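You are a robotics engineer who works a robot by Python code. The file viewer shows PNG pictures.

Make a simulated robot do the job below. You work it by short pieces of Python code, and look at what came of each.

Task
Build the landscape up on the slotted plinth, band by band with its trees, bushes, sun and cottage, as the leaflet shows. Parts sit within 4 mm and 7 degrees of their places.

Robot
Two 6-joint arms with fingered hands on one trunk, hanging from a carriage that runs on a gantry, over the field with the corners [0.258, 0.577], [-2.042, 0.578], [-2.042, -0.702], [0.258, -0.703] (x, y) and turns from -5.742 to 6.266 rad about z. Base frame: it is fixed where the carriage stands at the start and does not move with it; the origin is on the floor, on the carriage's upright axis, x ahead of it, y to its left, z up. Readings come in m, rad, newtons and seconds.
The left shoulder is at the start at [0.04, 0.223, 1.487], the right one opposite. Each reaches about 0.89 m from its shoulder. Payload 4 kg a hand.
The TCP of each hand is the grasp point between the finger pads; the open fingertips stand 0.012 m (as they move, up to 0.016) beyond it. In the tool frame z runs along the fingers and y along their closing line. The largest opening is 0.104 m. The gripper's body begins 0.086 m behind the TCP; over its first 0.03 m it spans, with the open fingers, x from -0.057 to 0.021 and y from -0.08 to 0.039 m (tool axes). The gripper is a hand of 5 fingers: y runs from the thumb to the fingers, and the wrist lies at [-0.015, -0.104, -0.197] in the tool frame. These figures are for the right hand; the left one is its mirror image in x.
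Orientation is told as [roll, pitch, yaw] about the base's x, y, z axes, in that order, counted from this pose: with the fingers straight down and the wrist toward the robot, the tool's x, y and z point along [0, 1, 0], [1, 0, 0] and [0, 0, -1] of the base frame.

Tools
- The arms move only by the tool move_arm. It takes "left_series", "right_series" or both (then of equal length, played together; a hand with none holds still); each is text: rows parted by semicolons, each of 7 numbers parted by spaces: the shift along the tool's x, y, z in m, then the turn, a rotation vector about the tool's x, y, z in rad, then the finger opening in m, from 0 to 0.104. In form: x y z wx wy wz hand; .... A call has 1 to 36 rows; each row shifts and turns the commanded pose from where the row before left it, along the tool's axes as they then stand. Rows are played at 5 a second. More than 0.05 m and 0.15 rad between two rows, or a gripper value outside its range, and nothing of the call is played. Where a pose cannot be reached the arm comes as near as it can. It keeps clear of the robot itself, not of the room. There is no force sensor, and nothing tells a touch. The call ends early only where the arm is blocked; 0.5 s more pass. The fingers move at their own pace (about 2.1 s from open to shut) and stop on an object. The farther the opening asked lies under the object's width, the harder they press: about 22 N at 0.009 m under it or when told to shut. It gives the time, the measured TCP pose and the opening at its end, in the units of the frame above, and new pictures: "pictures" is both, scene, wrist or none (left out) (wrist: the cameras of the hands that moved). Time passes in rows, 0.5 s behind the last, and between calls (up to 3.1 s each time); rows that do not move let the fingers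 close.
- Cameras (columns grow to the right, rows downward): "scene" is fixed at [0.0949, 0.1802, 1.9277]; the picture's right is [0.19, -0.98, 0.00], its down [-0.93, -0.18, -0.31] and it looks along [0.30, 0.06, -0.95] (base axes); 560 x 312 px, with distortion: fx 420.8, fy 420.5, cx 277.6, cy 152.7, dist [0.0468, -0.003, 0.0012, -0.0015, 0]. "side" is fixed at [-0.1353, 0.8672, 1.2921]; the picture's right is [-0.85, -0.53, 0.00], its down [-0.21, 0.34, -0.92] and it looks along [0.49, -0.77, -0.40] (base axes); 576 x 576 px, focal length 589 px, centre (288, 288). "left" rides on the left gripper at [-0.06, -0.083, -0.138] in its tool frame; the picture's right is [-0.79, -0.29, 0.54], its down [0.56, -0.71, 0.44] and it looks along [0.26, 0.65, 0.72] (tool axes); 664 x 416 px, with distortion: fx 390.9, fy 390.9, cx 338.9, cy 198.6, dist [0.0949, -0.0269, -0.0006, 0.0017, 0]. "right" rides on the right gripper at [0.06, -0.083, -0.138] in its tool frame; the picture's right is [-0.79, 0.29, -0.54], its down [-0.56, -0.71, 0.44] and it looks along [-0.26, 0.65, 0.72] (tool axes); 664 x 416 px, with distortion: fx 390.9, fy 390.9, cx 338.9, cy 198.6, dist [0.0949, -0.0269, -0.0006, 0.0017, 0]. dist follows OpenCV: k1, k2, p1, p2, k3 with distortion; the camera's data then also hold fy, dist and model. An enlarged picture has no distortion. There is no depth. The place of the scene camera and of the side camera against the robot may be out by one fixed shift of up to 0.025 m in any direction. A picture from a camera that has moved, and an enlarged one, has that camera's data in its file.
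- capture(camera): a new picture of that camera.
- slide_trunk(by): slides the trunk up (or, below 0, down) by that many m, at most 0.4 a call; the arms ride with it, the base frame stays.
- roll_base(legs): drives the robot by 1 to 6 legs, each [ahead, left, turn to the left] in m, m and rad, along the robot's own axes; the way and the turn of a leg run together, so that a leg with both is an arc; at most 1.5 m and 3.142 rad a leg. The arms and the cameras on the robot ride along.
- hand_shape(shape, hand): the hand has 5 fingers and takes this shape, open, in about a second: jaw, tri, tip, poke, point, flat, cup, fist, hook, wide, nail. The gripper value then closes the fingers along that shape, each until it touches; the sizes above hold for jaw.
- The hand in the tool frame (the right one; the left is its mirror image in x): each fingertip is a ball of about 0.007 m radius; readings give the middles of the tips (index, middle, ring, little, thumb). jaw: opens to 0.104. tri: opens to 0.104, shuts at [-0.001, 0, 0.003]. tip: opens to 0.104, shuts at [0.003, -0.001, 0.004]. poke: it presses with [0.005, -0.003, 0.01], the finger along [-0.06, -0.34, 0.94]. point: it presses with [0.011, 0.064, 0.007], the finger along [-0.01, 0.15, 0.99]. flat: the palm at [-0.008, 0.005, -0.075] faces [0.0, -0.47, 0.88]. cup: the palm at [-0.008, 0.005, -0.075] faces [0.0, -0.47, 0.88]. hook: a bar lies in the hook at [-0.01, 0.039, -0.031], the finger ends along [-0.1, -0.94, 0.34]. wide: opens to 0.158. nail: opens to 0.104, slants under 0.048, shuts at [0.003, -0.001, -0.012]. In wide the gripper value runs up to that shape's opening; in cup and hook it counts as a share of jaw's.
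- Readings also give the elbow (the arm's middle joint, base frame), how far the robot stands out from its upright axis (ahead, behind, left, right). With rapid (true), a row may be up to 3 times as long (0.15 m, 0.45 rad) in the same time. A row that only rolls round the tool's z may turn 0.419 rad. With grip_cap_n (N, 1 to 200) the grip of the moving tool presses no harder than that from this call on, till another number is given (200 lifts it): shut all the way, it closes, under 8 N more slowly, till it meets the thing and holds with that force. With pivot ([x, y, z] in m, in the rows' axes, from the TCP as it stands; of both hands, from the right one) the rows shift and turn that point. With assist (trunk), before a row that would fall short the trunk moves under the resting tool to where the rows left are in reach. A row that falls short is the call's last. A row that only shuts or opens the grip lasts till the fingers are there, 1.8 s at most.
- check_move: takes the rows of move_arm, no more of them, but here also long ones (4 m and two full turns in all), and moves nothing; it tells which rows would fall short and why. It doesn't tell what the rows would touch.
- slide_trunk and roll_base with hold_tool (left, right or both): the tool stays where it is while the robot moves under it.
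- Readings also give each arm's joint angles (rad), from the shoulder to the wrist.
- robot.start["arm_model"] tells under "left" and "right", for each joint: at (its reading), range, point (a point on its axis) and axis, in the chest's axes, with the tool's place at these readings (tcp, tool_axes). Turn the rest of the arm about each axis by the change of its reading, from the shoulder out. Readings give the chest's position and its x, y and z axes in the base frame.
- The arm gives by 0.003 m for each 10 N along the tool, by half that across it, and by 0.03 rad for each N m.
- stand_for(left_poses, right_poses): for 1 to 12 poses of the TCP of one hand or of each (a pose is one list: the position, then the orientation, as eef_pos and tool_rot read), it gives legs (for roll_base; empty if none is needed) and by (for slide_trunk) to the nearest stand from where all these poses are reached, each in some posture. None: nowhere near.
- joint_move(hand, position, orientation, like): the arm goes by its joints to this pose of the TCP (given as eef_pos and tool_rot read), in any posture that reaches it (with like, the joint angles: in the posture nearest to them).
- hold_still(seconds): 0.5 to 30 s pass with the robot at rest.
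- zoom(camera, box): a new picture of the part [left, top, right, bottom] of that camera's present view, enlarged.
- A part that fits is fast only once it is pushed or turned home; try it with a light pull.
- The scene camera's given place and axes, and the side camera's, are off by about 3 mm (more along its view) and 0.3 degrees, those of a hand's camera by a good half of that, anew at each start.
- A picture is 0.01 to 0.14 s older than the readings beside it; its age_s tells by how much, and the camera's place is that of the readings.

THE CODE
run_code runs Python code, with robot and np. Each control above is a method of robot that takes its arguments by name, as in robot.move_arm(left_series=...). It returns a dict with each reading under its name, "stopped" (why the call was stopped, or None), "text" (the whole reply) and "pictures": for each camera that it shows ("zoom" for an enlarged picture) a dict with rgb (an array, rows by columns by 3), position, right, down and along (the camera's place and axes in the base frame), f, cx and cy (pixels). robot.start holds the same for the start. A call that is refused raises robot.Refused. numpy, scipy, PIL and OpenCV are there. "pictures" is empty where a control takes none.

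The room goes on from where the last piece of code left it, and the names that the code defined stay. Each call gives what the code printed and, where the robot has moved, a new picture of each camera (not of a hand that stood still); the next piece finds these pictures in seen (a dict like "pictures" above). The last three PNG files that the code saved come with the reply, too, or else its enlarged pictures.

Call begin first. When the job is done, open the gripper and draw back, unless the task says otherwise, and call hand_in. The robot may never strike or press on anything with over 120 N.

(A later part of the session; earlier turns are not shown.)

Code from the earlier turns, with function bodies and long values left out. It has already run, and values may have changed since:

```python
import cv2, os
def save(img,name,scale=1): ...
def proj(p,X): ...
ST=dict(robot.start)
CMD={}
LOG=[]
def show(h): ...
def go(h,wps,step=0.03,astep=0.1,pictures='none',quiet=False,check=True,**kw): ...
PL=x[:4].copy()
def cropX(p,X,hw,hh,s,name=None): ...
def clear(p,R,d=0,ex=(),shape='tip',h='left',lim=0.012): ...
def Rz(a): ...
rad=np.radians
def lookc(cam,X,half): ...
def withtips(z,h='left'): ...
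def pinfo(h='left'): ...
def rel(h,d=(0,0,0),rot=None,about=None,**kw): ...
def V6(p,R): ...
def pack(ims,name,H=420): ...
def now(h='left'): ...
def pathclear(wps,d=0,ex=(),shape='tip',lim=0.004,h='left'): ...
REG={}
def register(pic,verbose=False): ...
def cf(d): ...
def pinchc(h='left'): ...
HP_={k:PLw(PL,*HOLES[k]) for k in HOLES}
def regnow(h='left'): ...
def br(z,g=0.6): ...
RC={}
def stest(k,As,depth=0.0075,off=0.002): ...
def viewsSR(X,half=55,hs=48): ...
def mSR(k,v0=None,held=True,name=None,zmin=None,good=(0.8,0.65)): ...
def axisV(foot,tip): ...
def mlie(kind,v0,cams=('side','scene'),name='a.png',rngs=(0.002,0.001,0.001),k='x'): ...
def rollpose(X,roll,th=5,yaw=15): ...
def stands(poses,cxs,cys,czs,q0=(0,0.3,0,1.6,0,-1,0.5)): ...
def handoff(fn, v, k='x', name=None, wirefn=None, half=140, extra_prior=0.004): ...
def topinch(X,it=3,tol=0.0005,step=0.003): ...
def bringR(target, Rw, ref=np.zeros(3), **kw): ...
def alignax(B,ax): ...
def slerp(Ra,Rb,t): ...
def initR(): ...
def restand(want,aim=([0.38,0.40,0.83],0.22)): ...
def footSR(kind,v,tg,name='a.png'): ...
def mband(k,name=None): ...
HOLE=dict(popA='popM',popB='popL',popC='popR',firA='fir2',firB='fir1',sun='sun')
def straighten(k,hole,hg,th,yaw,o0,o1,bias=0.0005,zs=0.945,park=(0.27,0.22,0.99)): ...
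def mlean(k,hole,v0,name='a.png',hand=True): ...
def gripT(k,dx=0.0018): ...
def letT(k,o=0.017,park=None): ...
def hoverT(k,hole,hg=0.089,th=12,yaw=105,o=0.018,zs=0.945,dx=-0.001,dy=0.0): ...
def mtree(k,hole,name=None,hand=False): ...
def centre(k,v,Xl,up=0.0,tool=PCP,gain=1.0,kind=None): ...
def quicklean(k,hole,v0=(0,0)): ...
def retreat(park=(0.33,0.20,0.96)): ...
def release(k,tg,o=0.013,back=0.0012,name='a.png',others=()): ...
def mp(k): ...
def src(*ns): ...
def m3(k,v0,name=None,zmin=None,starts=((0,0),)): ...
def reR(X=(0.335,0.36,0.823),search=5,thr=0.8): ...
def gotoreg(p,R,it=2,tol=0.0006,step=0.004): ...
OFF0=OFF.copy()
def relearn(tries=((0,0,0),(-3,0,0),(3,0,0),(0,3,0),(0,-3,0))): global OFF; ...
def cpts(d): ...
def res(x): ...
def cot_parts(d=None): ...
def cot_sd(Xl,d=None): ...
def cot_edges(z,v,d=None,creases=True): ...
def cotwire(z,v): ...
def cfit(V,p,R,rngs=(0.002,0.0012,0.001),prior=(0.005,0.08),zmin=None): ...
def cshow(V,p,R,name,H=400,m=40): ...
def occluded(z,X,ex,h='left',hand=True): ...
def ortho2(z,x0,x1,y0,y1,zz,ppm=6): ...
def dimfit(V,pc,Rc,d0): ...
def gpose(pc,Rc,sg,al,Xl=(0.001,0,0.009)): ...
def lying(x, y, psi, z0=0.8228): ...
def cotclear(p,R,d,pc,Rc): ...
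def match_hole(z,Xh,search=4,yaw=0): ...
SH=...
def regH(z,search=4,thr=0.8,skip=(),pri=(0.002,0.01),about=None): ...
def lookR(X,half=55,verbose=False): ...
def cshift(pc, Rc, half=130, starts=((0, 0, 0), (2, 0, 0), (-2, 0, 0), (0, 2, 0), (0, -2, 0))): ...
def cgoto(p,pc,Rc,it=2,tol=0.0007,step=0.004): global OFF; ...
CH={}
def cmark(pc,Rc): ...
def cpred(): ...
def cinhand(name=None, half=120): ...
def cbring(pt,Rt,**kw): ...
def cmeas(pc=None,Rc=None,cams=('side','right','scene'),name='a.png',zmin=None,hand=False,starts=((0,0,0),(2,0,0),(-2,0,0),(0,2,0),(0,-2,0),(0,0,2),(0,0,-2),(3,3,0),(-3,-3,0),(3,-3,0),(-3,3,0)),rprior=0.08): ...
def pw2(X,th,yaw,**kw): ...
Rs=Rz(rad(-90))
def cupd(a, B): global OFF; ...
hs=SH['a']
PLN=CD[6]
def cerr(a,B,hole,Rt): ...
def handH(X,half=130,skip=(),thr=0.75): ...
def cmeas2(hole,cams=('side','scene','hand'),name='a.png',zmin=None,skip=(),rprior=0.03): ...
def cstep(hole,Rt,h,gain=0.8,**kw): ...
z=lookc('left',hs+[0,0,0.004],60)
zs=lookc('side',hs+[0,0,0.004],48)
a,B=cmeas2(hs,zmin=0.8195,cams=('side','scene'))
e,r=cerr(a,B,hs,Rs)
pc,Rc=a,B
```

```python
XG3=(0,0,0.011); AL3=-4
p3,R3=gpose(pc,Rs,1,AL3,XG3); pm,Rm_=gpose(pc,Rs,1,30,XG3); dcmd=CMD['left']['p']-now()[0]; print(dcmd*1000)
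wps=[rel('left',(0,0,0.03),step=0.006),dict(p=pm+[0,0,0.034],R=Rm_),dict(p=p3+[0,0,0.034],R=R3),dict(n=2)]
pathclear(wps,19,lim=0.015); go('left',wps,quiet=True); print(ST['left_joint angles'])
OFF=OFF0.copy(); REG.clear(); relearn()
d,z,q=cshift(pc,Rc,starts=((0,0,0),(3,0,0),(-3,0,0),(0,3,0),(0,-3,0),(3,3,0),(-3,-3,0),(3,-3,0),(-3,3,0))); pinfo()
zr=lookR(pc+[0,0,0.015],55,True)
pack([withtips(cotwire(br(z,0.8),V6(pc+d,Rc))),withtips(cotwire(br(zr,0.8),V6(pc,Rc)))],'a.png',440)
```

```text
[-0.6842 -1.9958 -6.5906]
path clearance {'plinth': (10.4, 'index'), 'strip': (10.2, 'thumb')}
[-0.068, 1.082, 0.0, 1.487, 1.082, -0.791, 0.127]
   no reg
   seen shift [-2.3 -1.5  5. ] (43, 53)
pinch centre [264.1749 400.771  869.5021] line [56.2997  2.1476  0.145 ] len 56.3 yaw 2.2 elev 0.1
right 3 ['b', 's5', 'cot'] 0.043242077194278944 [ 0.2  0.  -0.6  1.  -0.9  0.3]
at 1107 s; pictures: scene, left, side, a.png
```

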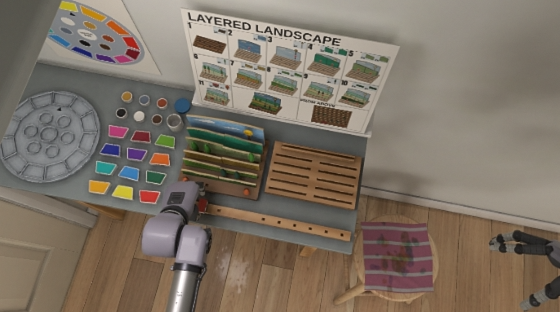

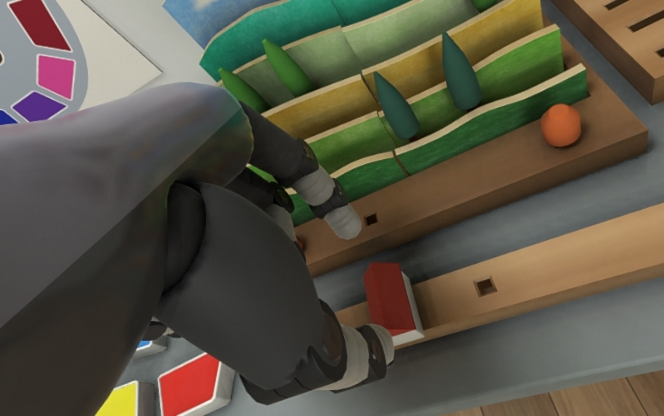

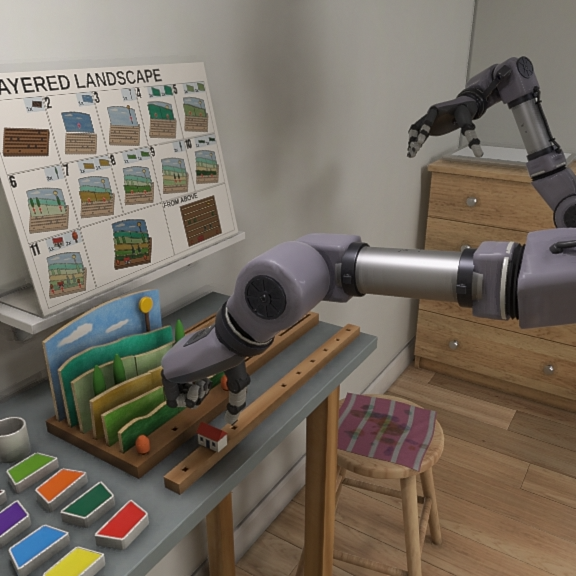

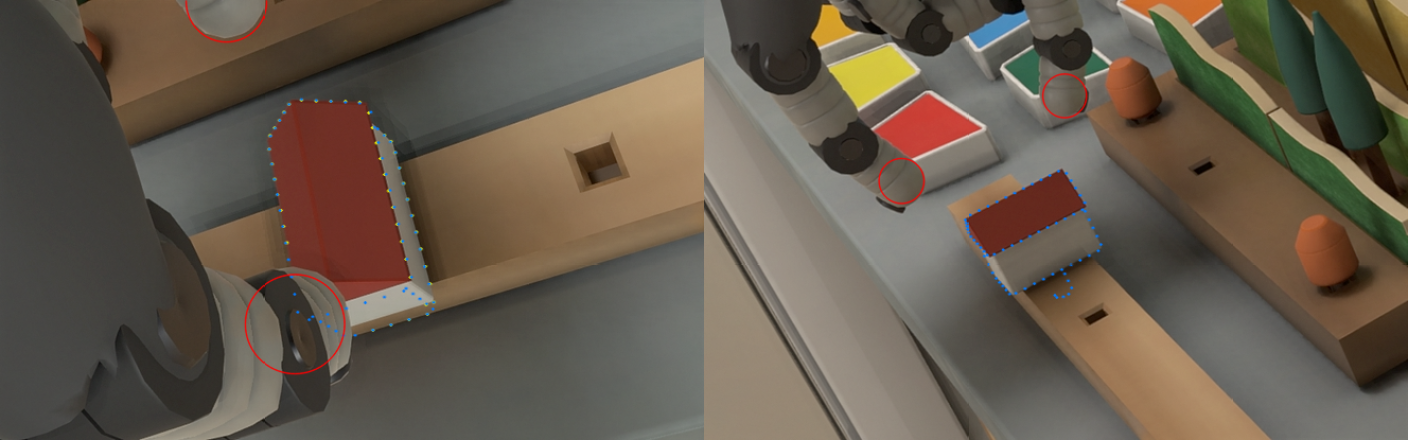

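```python
_cshift0=cshift
def cshift(pc,Rc,**kw):
    d,z,q=_cshift0(pc,Rc,**kw); u=pc+Rc@[0,0,0.01]-z['position']; u/=np.linalg.norm(u); d2=d-u*(d@u); print('      across',np.round(d2*1000,1)); return d2,z,q
z,e=cgoto(p3+[0,0,0.014],pc,Rc,it=1)
z,e=cgoto(p3,pc,Rc,it=2); pinfo(); print('local',(pinchc()-pc)@Rc*1000)
zr=lookR(pc+[0,0,0.01],45); zs=lookc('side',pc+[0,0,0.01],48)
pack([withtips(cotwire(br(z,0.8),V6(pc,Rc))),withtips(cotwire(br(zr,0.8),V6(pc,Rc)))],'a.png',440); save(withtips(br(zs,0.8))['rgb'],'b.png')
```

```text
seen shift [-2.3 -1.5  5. ] (43, 53)
      across [-0.2  0.2 -0. ]
   hand err [-0.  -0.5 25.2]
   seen shift [-0.6 -1.5  1.7] (41, 48)
      across [ 0.3 -0.8 -0.2]
   hand err [ 2.  -0.5 -0.4]
   seen shift [-0.4 -0.4  1.1] (42, 48)
      across [ 0.2 -0.   0.1]
   hand err [ 1.8 -0.5 13.6]
   seen shift [-0.2  0.7  1.3] (43, 50)
      across [0.2 1.  0.5]
   hand err [-0.9 -0.7 -0.3]
   seen shift [-0.6 -0.4  0.6] (42, 51)
      across [-0.2 -0.1 -0.1]
   hand err [-1.1 -0.7 -0.6]
pinch centre [263.3103 400.4143 829.6914] line [56.2972  2.2167  0.0856] len 56.3 yaw 2.3 elev 0.1
local [ 1.0123 -1.3255 10.0636]
at 1111 s; pictures: scene, left, side, a.png, b.png
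```

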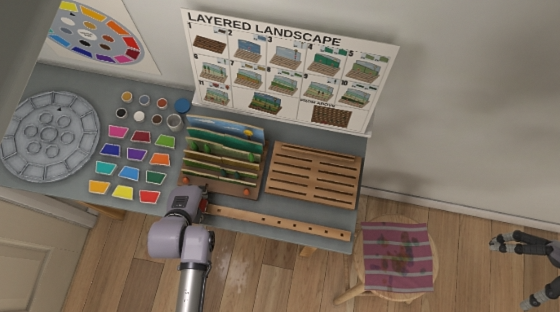

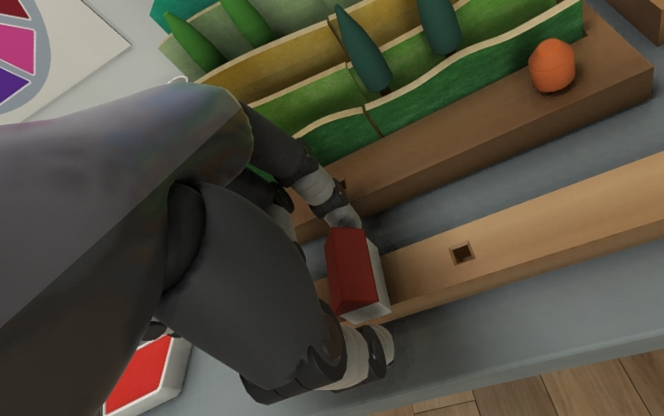

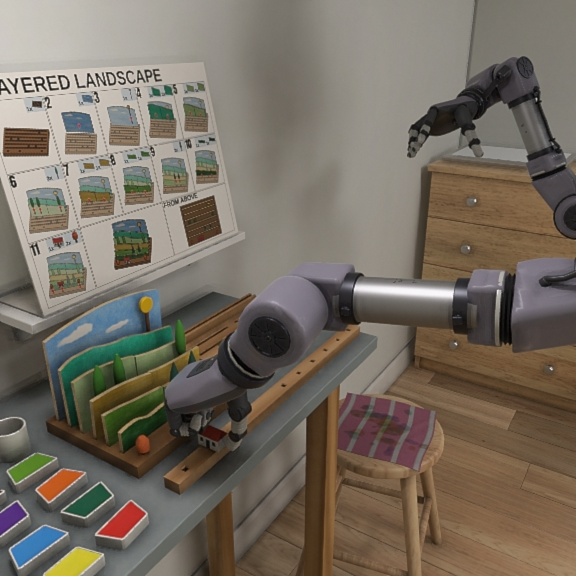

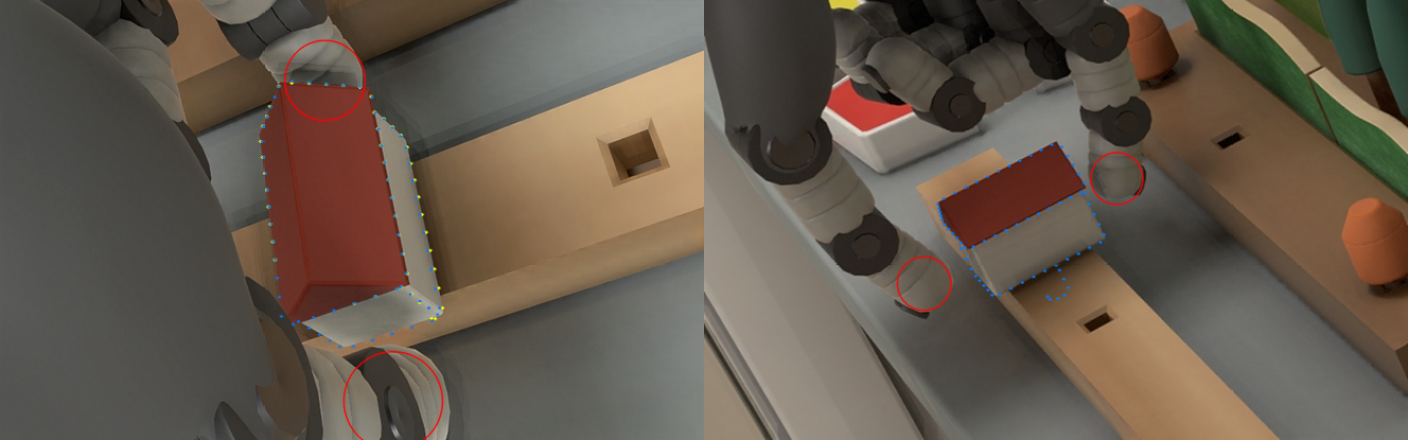

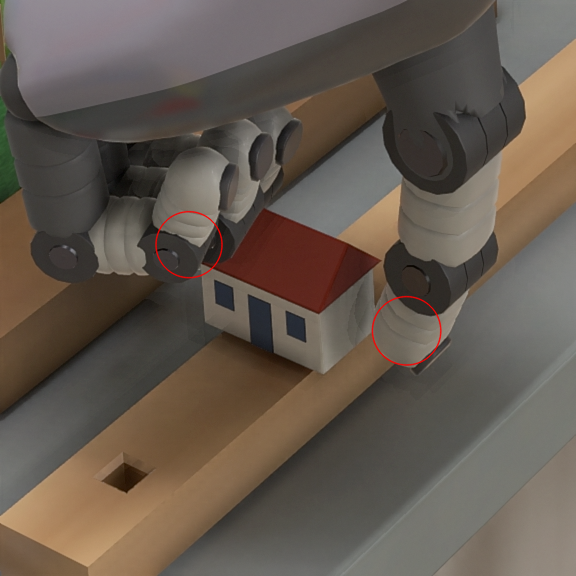

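```python
go('left',rel('left',(0.0008,0.0007,0.0012),n=3),quiet=True,check=False); d,z,q=cshift(pc,Rc); OFF=OFF-d; print('local',(pinchc()-pc)@Rc*1000)
cmark(pc,Rc)
go('left',[dict(o=0.0,n=3)],grip_cap_n=8,quiet=True); pinfo(); print(ST['left_opening'])
go('left',[rel('left',(0,0,0.016),step=0.002),rel('left',(0,0,0.028),step=0.004)],quiet=True)
a,B=cmeas(cams=('side','right'),rprior=0.04); cerr(a,B,hs,Rs); cupd(a,B); print('pinch local',(pinchc()-a)@B*1000)
for n in('b','c'):
    m=match_hole(lookc('side',SH[n],48),SH[n],3); print(n,m and (round(m[0],2),np.round((m[1]-SH[n])*1000,2)))
```

```text
seen shift [-0.7 -0.2  0.4] (41, 52)
      across [-0.3  0.  -0.2]
local [ 0.1195 -1.5839 10.8408]
pinch centre [264.0592 402.2423 830.7084] line [42.2713 -0.7171  0.916 ] len 42.3 yaw -1.0 elev 1.2
0.0274
cottage [263.77 401.33 847.57] vs guess [-1.8 -0.7 -0.4] [-1.1 -3.5 -0.1] [34, 39] [38, 49]
peg end - hole mm [ 0.13 -0.38 16.43] deg [-0.5  -2.8  -0.04]
pinch local [-0.1771 -0.9556 11.0851]
b (0.85, array([0.11, 0.04, 0.  ]))
c (0.93, array([-0.15,  0.1 ,  0.  ]))
at 1116 s; pictures: scene, left, side, a.png
```

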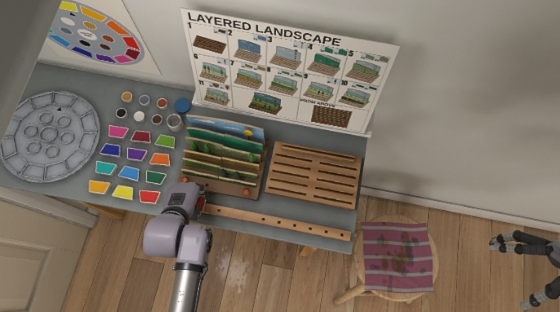

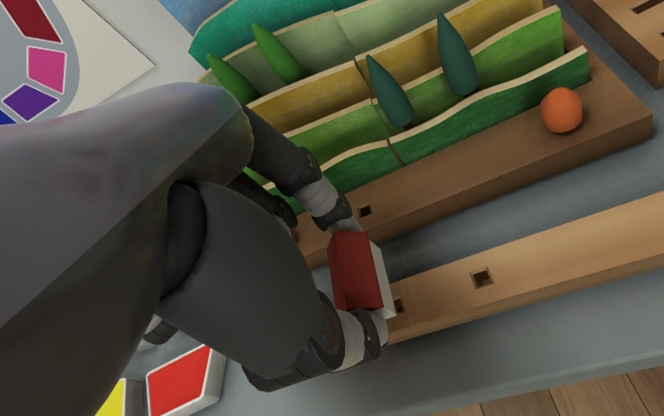

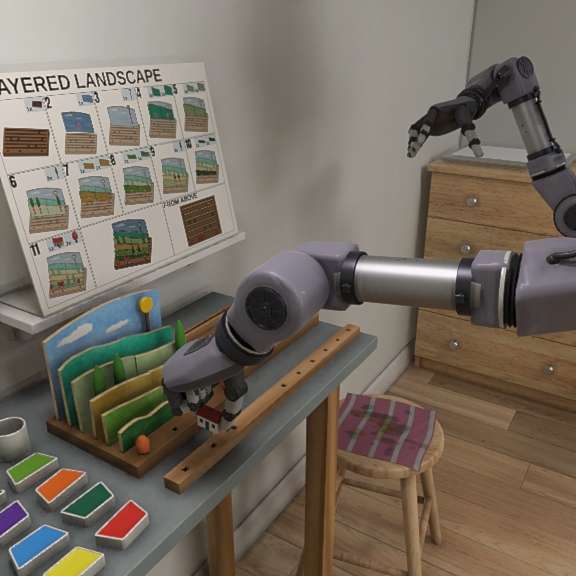

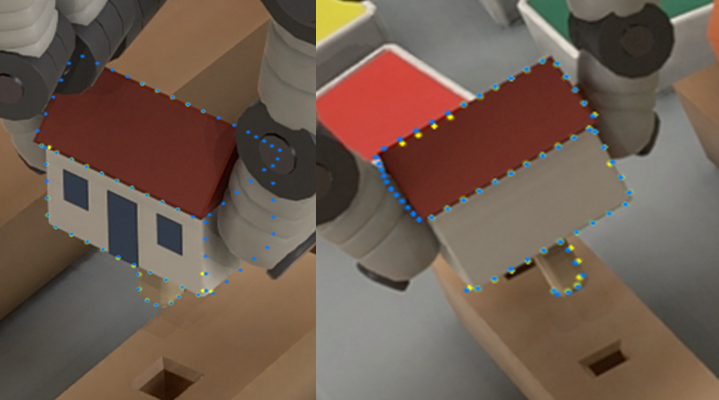

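```python
hc=HP_['cot']; Rf=Rz(PL[3])
wps=[cbring([0.275,0.402,0.852],Rz(rad(-45))),cbring([0.29,0.405,0.852],Rf),cbring(hc+[-0.012,0,PLN+0.014],Rf,step=0.012),dict(n=2)]
pathclear(wps+[cbring(hc+[0,0,PLN+0.006],Rf),cbring(hc+[0,0,0.0005],Rf)],12.5,lim=0.015); go('left',wps,quiet=True); print(ST['left_joint angles'])
a,B=cmeas(cams=('side','right'),rprior=0.04); cerr(a,B,hc,Rf); print(CH['q'],RC['n'])
if CH['q']>0.65: cupd(a,B)
```

```text
path clearance {'R5': (11.9, 'thumb'), 'plinth': (0.0, 'index'), 'bushA': (8.1, 'index'), 'L5': (13.0, 'thumb')}
[0.534, 0.51, 0.0, 1.049, -0.18, -1.538, 1.51]
cottage [307.39 405.52 848.37] vs guess [-0.2 -0.4 -0.3] [0.5 0.3 0. ] [25, 17] [25, 35]
peg end - hole mm [-16.63  -0.17  13.21] deg [ 0.44 -0.06 -0.19]
0.7 5
at 1120 s; pictures: scene, left, side, a.png
```

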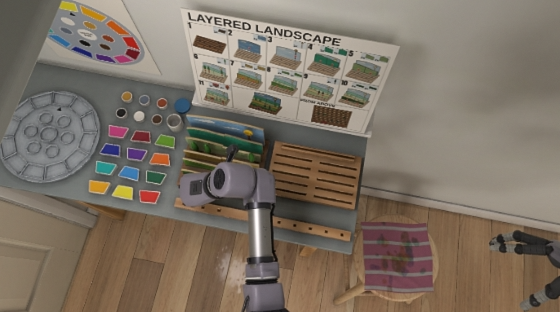

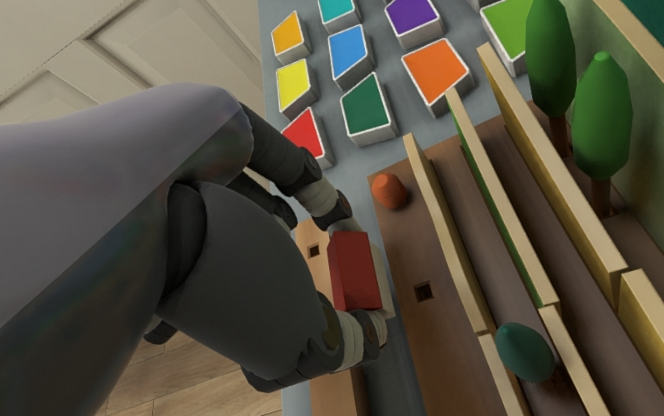

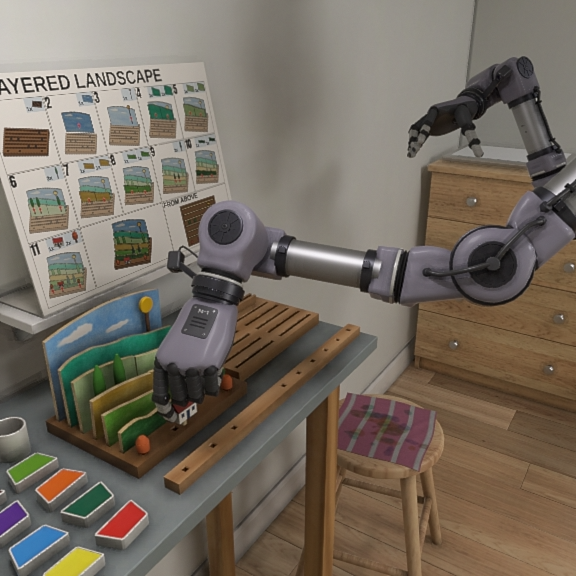

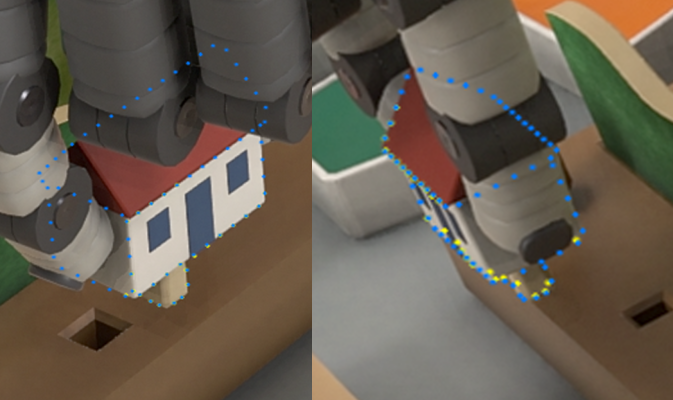

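```python
def handH(X,half=130,skip=(),thr=0.75):
    z=register(lookc('left',X,half)); print('   hand reg',z['reg'],np.round((regnow()[0]-now()[0])*1000,1) if False else ''); 
    if z['reg']<4: z['reg']=0
    return z
go('left',[cbring(hc+[-0.002,0,PLN+0.008],Rf,step=0.005),cbring(hc+[-0.0005,0,PLN+0.0045],Rf,step=0.003,n=3)],quiet=True)
a,B=cmeas2(hc,cams=('side','right','hand')); cerr(a,B,hc,Rf); cupd(a,B); print(RC['n'])
```

```text
hand reg 20 
   vs guess [-0.9 -1.3  0.5] [-0.4 -0.1 -0.6] [15, 29, 32] [26, 36, 39]
peg end - hole mm [-0.21 -1.83  4.42] deg [-0.59 -0.28 -0.22]
4
at 1122 s; pictures: scene, left, side, a.png
```

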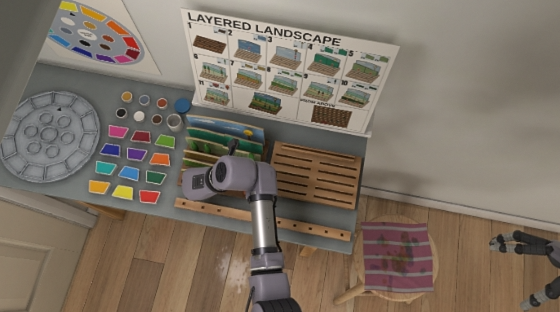

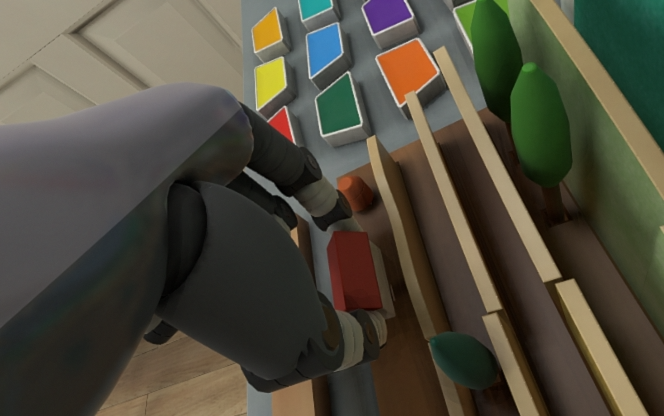

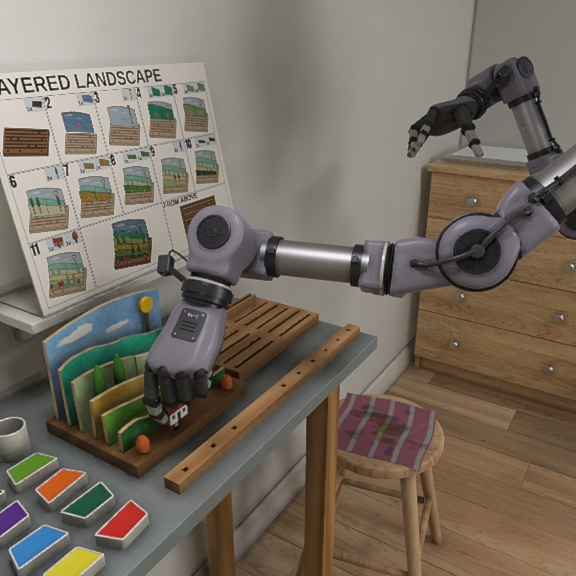

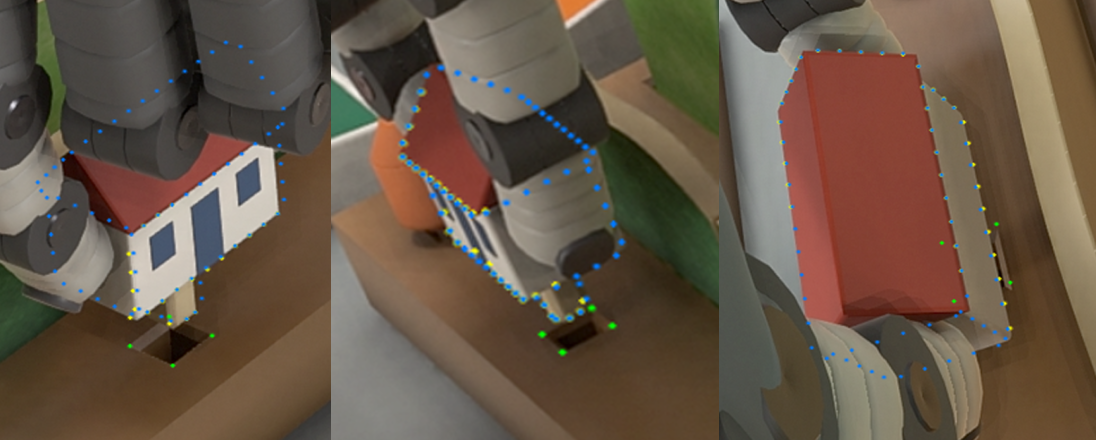

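```python
def pegview(a,B,hole,name='b.png'):
    ims=[]
    for c in('side','right'):
        z=lookc('side',hole,48) if c=='side' else lookR(hole); q=br(z,0.65); q=dict(q); im=q['rgb'].copy(); q['rgb']=im
        for u,w in proj(z,[hole+[i*0.0044,j*0.0044,0] for i in(-1,1) for j in(-1,1)]): cv2.circle(im,(int(u*16),int(w*16)),8,(0,255,0),-1,cv2.LINE_AA,4)
        for u,w in proj(z,[a+B@[i*0.00265,j*0.00265,-PLN+h] for i in(-1,1) for j in(-1,1) for h in(0.0005,0.004,0.008)]): cv2.circle(im,(int(u*16),int(w*16)),6,(255,0,0),-1,cv2.LINE_AA,4)
        s=60 if c=='side' else 40; ims.append(cropX(q,hole+[0,0,0.005],s,s,440/(2*s)))
    pack(ims,name,440)
a,B=cmeas2(hc,cams=('side','right')); cerr(a,B,hc,Rf); cupd(a,B); pegview(a,B,hc)
```

```text
vs guess [ 0.2  0.7 -0.4] [0.  0.4 0.2] [20, 28] [24, 33]
peg end - hole mm [-0.13 -1.1   4.07] deg [-0.56  0.17  0.03]
at 1122 s; pictures: a.png, b.png
```

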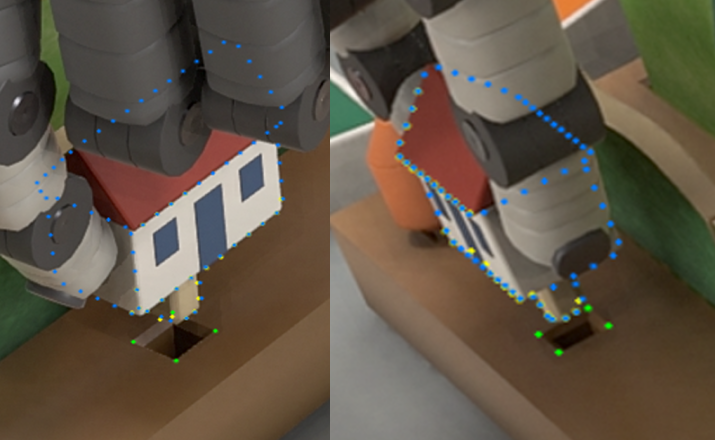

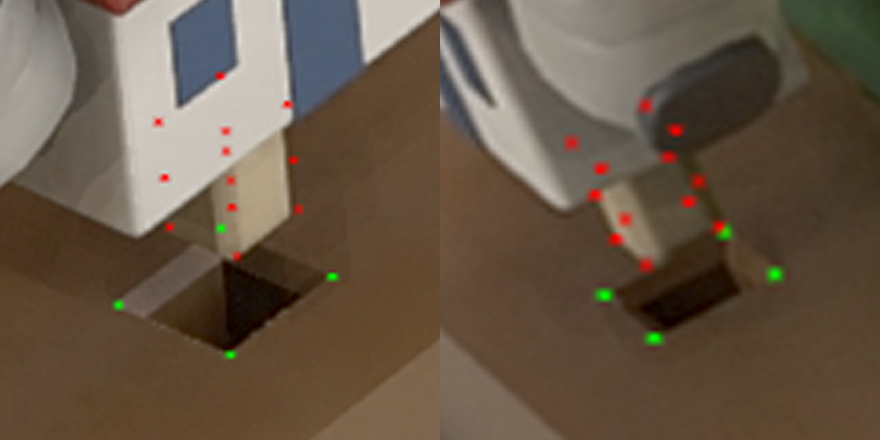

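```python
go('left',[rel('left',(0.0001,0.0007,-0.0028),n=2,step=0.002)],quiet=True,check=False)
a,B=cmeas2(hc,cams=('side','right')); cerr(a,B,hc,Rf); cupd(a,B); pegview(a,B,hc)
```

```text
vs guess [0.7 1.  1.2] [ 0.3 -0.1  0.2] [17, 25] [18, 33]
peg end - hole mm [ 0.01 -0.39  2.19] deg [-0.34  0.12  0.16]
at 1123 s; pictures: scene, side, a.png, b.png
```

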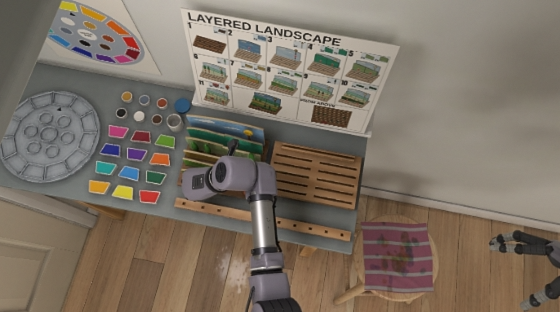

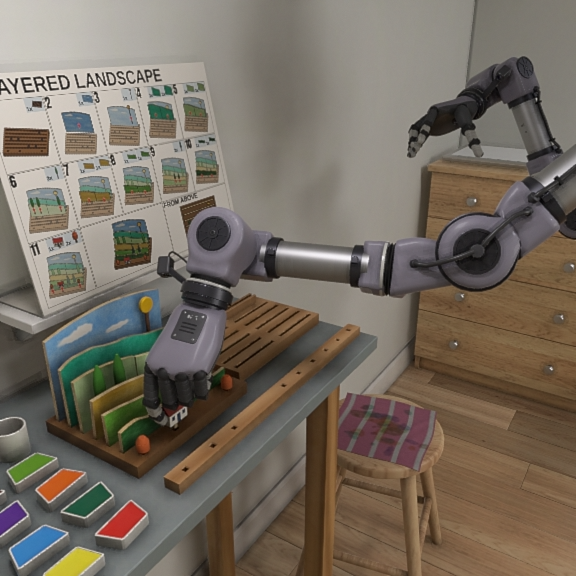

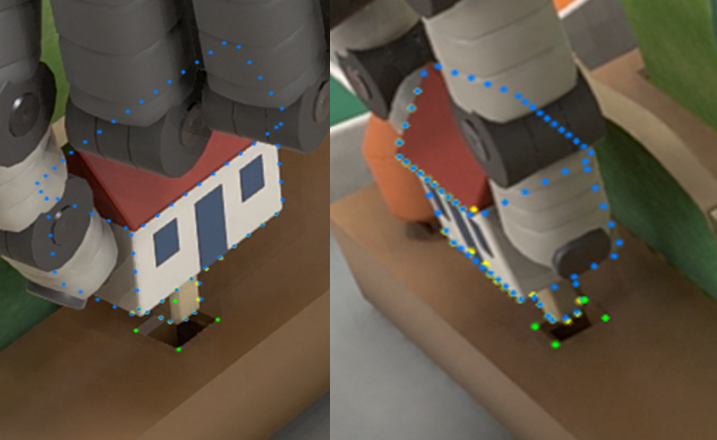

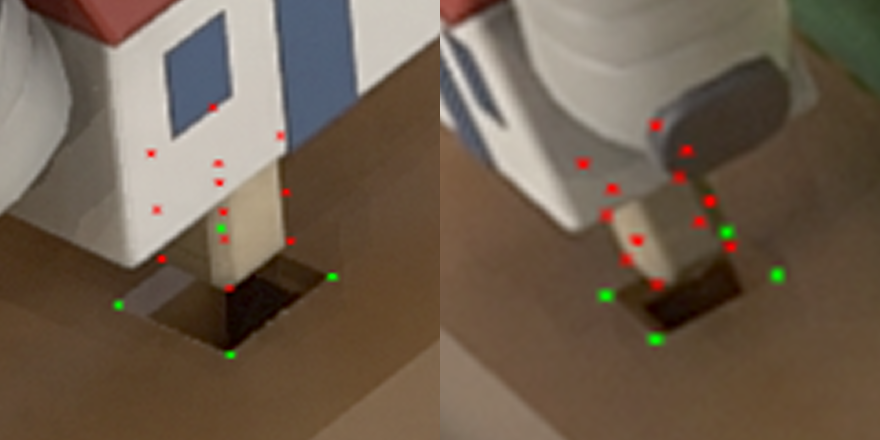

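```python
go('left',[rel('left',(-0.0001,0.0001,-0.0062),n=2,step=0.0012)],quiet=True,check=False); show('left')
a,B=cmeas2(hc,cams=('side','right'),zmin=PL[2]+0.0007); cerr(a,B,hc,Rf); cupd(a,B); pegview(a,B,hc)
```

```text
left t=1124.3 pos [0.3199 0.4054 0.8445] rpy [-0.057  0.036  1.756] open 0.0273 | meas-cmd mm [-2.  -2.8  2.6] mrad [-2.1 -2.6 -3. ]
   vs guess [ 0.1 -0.4  0.5] [-1.1  0.3 -0.5] [14, 21] [15, 27]
peg end - hole mm [-0.66 -0.02 -2.42] deg [-1.42  0.46 -0.33]
at 1124 s; pictures: scene, left, side, a.png, b.png
```

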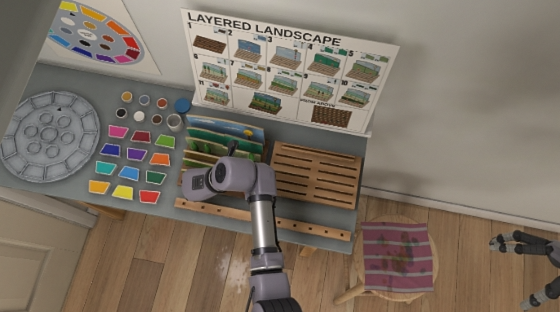

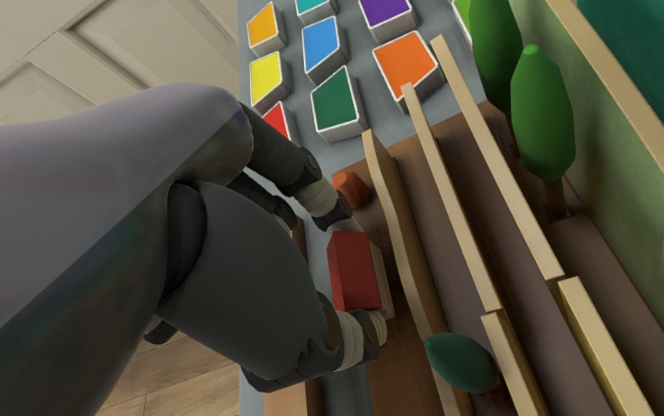

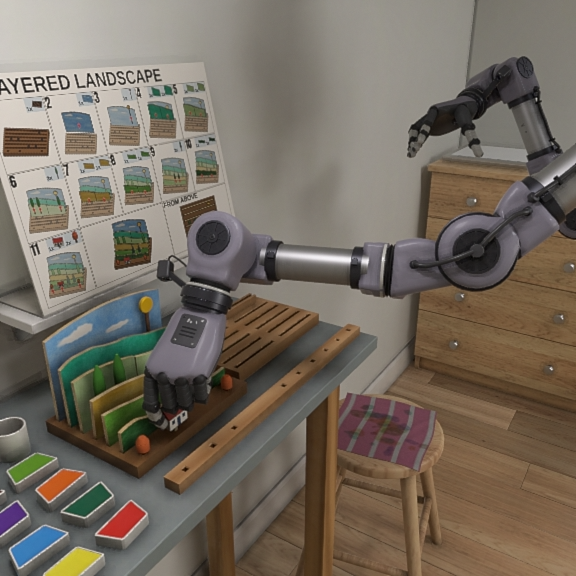

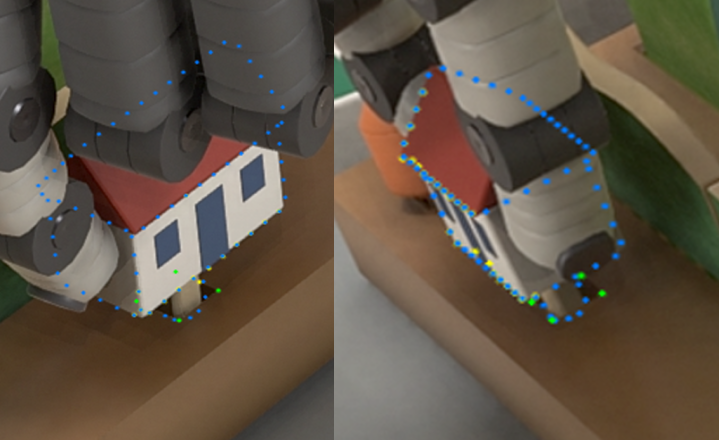

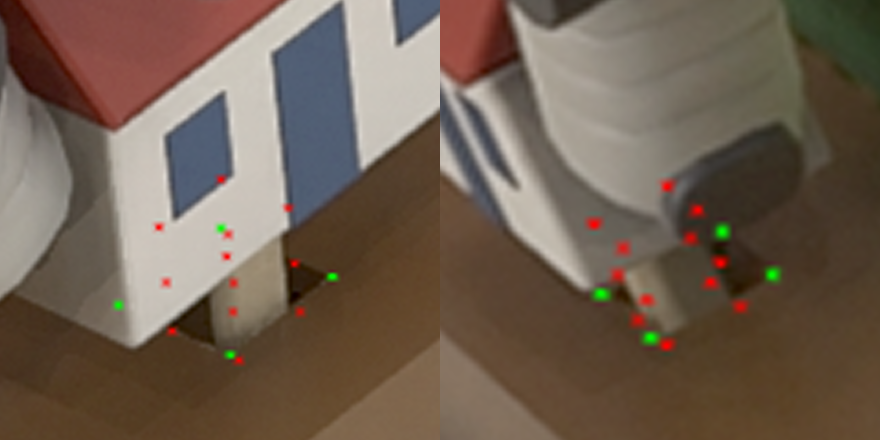

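```python
go('left',[rel('left',(0.0005,0.0,-0.003),n=2,step=0.001)],quiet=True,check=False); show('left')
a,B=cmeas2(hc,cams=('side','right'),zmin=PL[2]+0.0007); cerr(a,B,hc,Rf); cupd(a,B); pegview(a,B,hc)
```

```text
left t=1125.1 pos [0.3219 0.4047 0.842 ] rpy [-0.057  0.036  1.756] open 0.0273 | meas-cmd mm [-0.5 -3.5  3.1] mrad [-2.1 -2.6 -3. ]
   vs guess [-1.1  0.3 -0.1] [-0.2  1.3  0.2] [18, 22] [18, 29]
peg end - hole mm [-0.05 -0.5  -5.31] deg [-1.63  1.73 -0.14]
at 1125 s; pictures: scene, left, side, a.png, b.png
```

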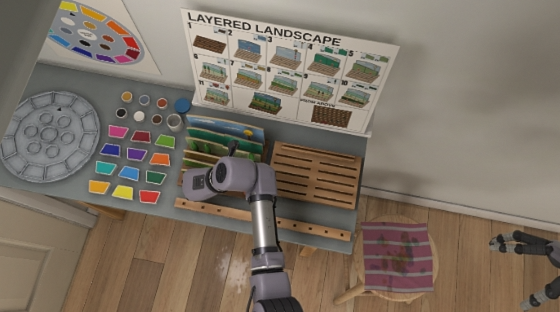

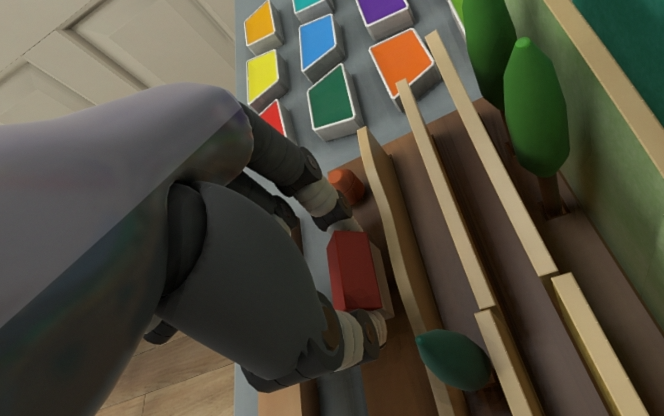

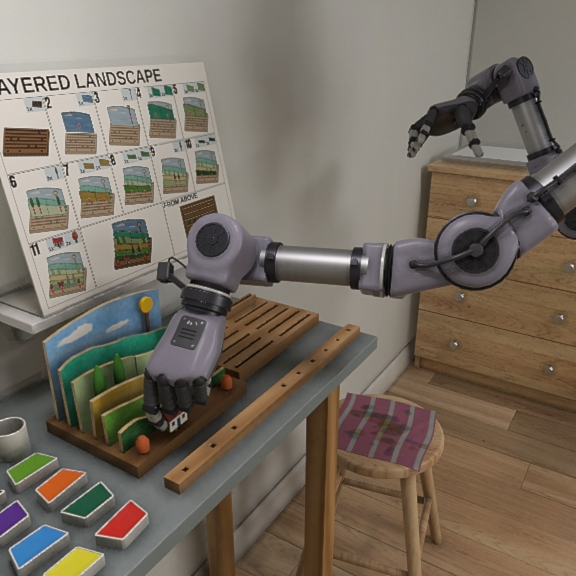

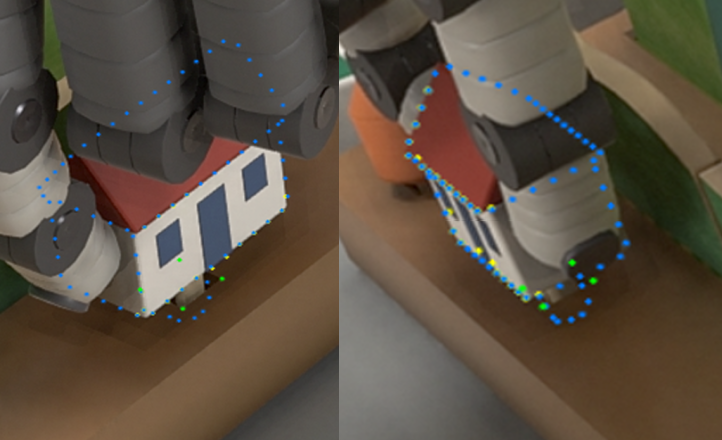

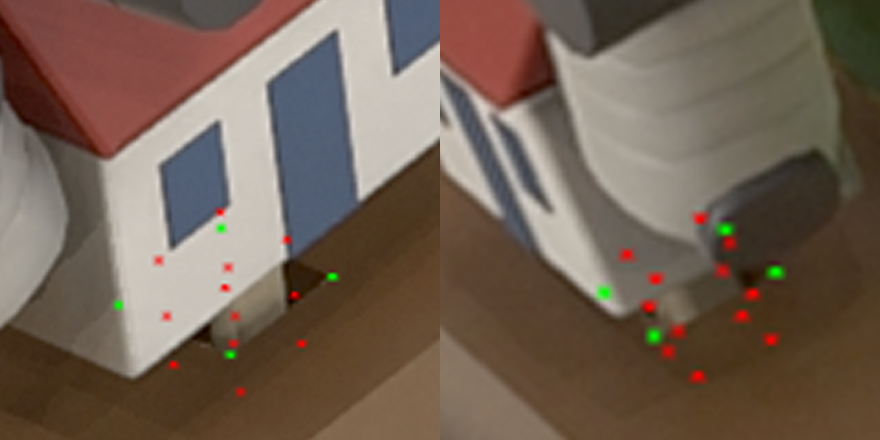

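```python
go('left',[rel('left',(-0.0006,-0.0003,-0.0048),n=2,step=0.0012)],quiet=True,check=False); show('left')
a,B=cmeas2(hc,cams=('side','right'),zmin=PL[2]+0.0007); e,r=cerr(a,B,hc,Rf); cupd(a,B); pegview(a,B,hc)
```

```text
left t=1126.4 pos [0.3206 0.4055 0.8373] rpy [-0.057  0.036  1.756] open 0.0261 | meas-cmd mm [-1.2 -2.4  3.2] mrad [-2.1 -2.6 -3. ]
   vs guess [ 0.8 -0.7 -0.4] [-1.1 -0.4  0.3] [13, 24] [13, 28]
peg end - hole mm [ -0.21  -0.66 -10.39] deg [-2.67  1.38  0.24]
at 1126 s; pictures: scene, left, side, a.png, b.png
```

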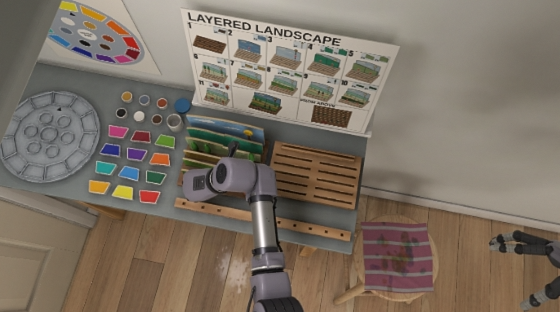

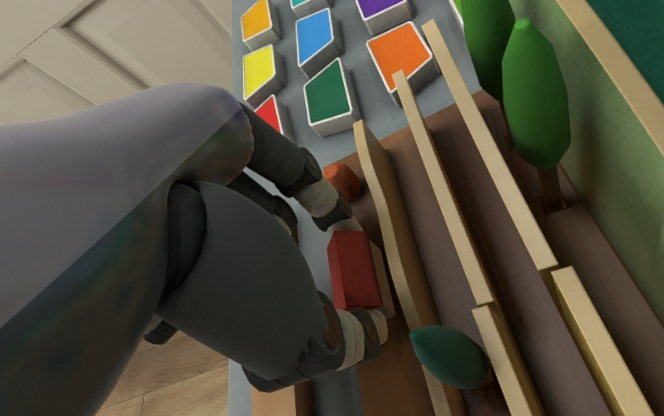

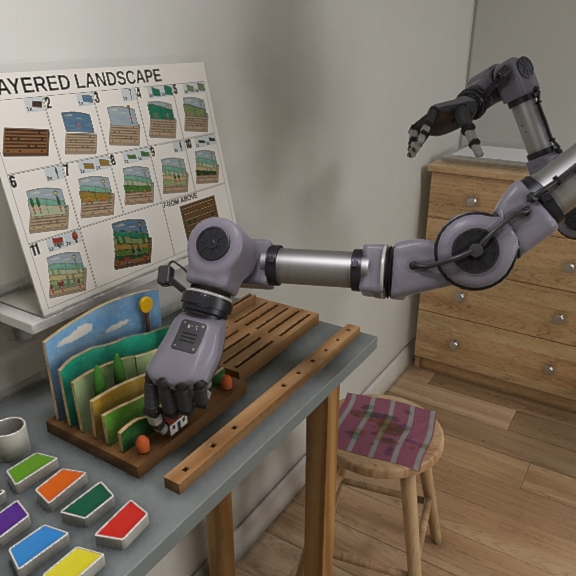

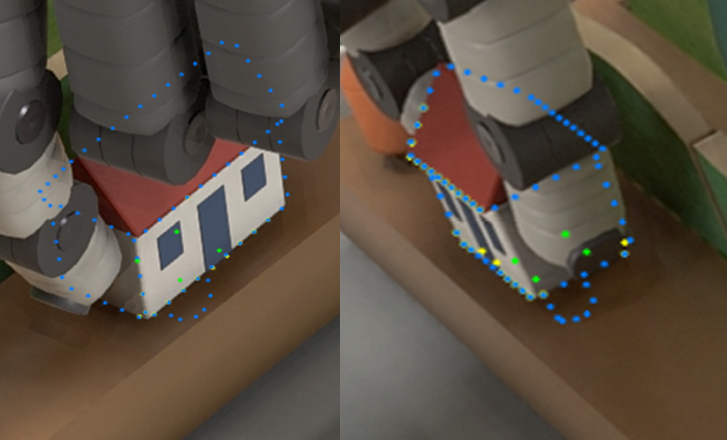

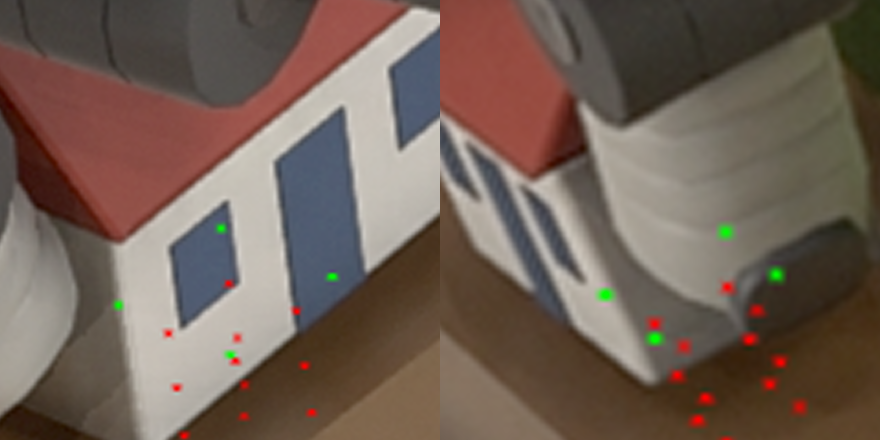

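```python
go('left',[rel('left',(-0.0003,-0.0009,-0.0008),n=3,step=0.0012)],quiet=True,check=False); show('left')
a,B=cmeas2(hc,cams=('side','right'),zmin=PL[2]+0.0007,name=None); e,r=cerr(a,B,hc,Rf); cupd(a,B)
go('left',[dict(o=0.040,n=3)],quiet=True,check=False); pinfo(); print(cf(clear(*now(),17.5,lim=0.01)))
a,B=cmeas2(hc,cams=('side','right'),zmin=PL[2]+0.0007); e,r=cerr(a,B,hc,Rf); print('pinch local',(pinchc()-a)@B*1000); pc,Rc=a,B
```

```text
left t=1127.4 pos [0.3193 0.4041 0.8367] rpy [-0.06   0.034  1.754] open 0.0261 | meas-cmd mm [-2.2 -2.9  3.4] mrad [ 0.5 -5.2 -4.9]
   vs guess [ 1.   0.9 -0.3] [ 0.1 -1.6  0.5] [9, 20] [9, 22]
peg end - hole mm [ -0.33  -0.64 -11.55] deg [-2.44 -0.29  0.62]
pinch centre [323.7585 404.3456 832.5967] line [-1.7843 54.1744 -1.4648] len 54.2 yaw 91.9 elev -1.5
{'R5': (9.9, 'thumb'), 'bushA': (5.7, 'index'), 'plinth': (2.1, 'index')}
   vs guess [0.3 0.2 1.6] [ 1.7  1.4 -0.1] [13, 25] [13, 30]
peg end - hole mm [ -0.3   -0.96 -11.37] deg [-0.88  1.23  0.58]
pinch local [-0.4346 -0.8032  8.7925]
at 1129 s; pictures: scene, left, side, a.png
```

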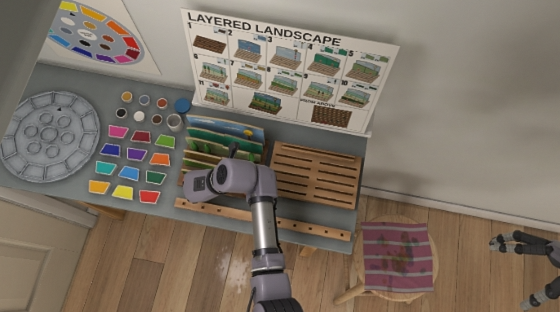

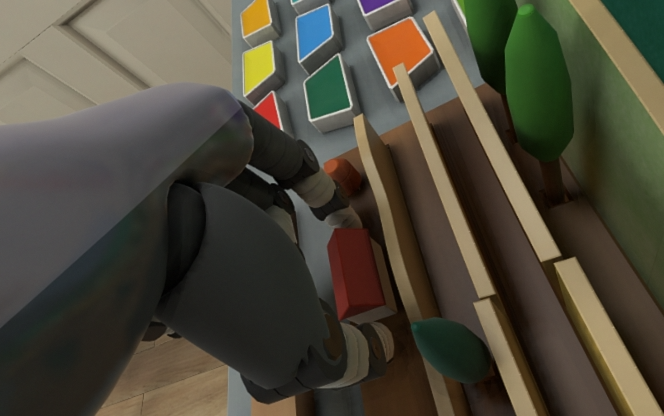

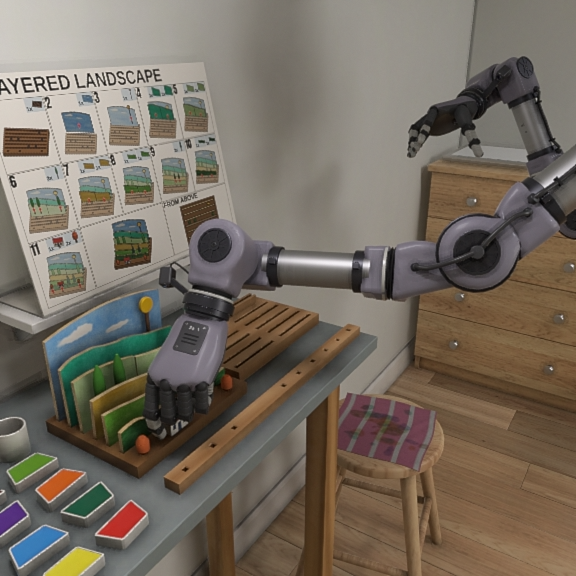

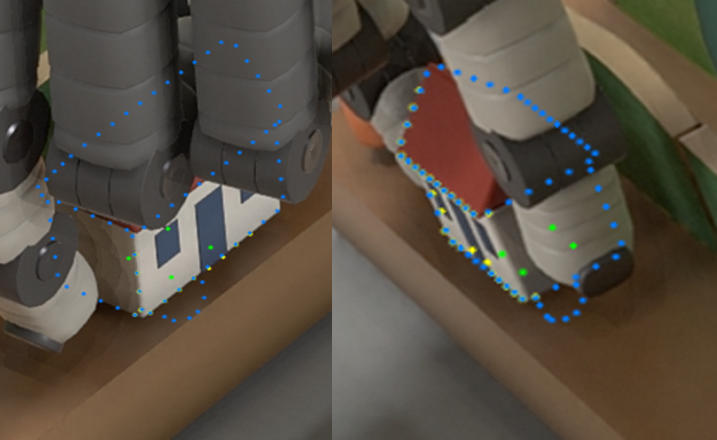

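```python
p=CMD['left']['p'].copy()
wps=[dict(p=p+[0,0.0005,0.028],step=0.004),dict(p=[p[0]-0.02,p[1],0.89],step=0.01),dict(p=[0.28,0.33,0.91],step=0.02),pw2([0.33,0.12,0.95],10,40)]
pathclear(wps,17.5,lim=0.01); go('left',wps,quiet=True); OFF=OFF0.copy(); REG.clear()
a,B=cmeas(pc,Rc,zmin=PL[2]+0.0007); cerr(a,B,hc,Rf); print('floor centre - hole',(a-hc)*1000); pc,Rc=a,B
for kk in('bushA','bushB'): mtree(kk,HOLE[kk])
save(br(lookc('side',[0.38,0.39,0.86],125),0.85)['rgb'],'b.png')
```

```text
path clearance {'L5': (8.4, 'thumb'), 'R5': (7.8, 'thumb'), 'bushA': (3.8, 'index'), 'plinth': (2.7, 'index')}
cottage [324.26 405.46 823.91] vs guess [0.3 0.4 0.1] [ 0.9 -1.1  0.4] [64, 49, 37] [68, 61, 58]
peg end - hole mm [  0.2   -0.32 -11.25] deg [0.04 0.13 1.02]
floor centre - hole [ 0.2322 -0.3238  1.1077]
bushA [17, 18, 12]/[25, 25, 19] mm [  0.12   0.06 -11.9 ] deg [ 1.21 -0.13 -0.14]
bushB [20, 24, 19]/[25, 25, 19] mm [  0.23  -0.02 -11.97] deg [-0.03  0.13 -0.14]
at 1135 s; pictures: scene, left, side, a.png, b.png
```

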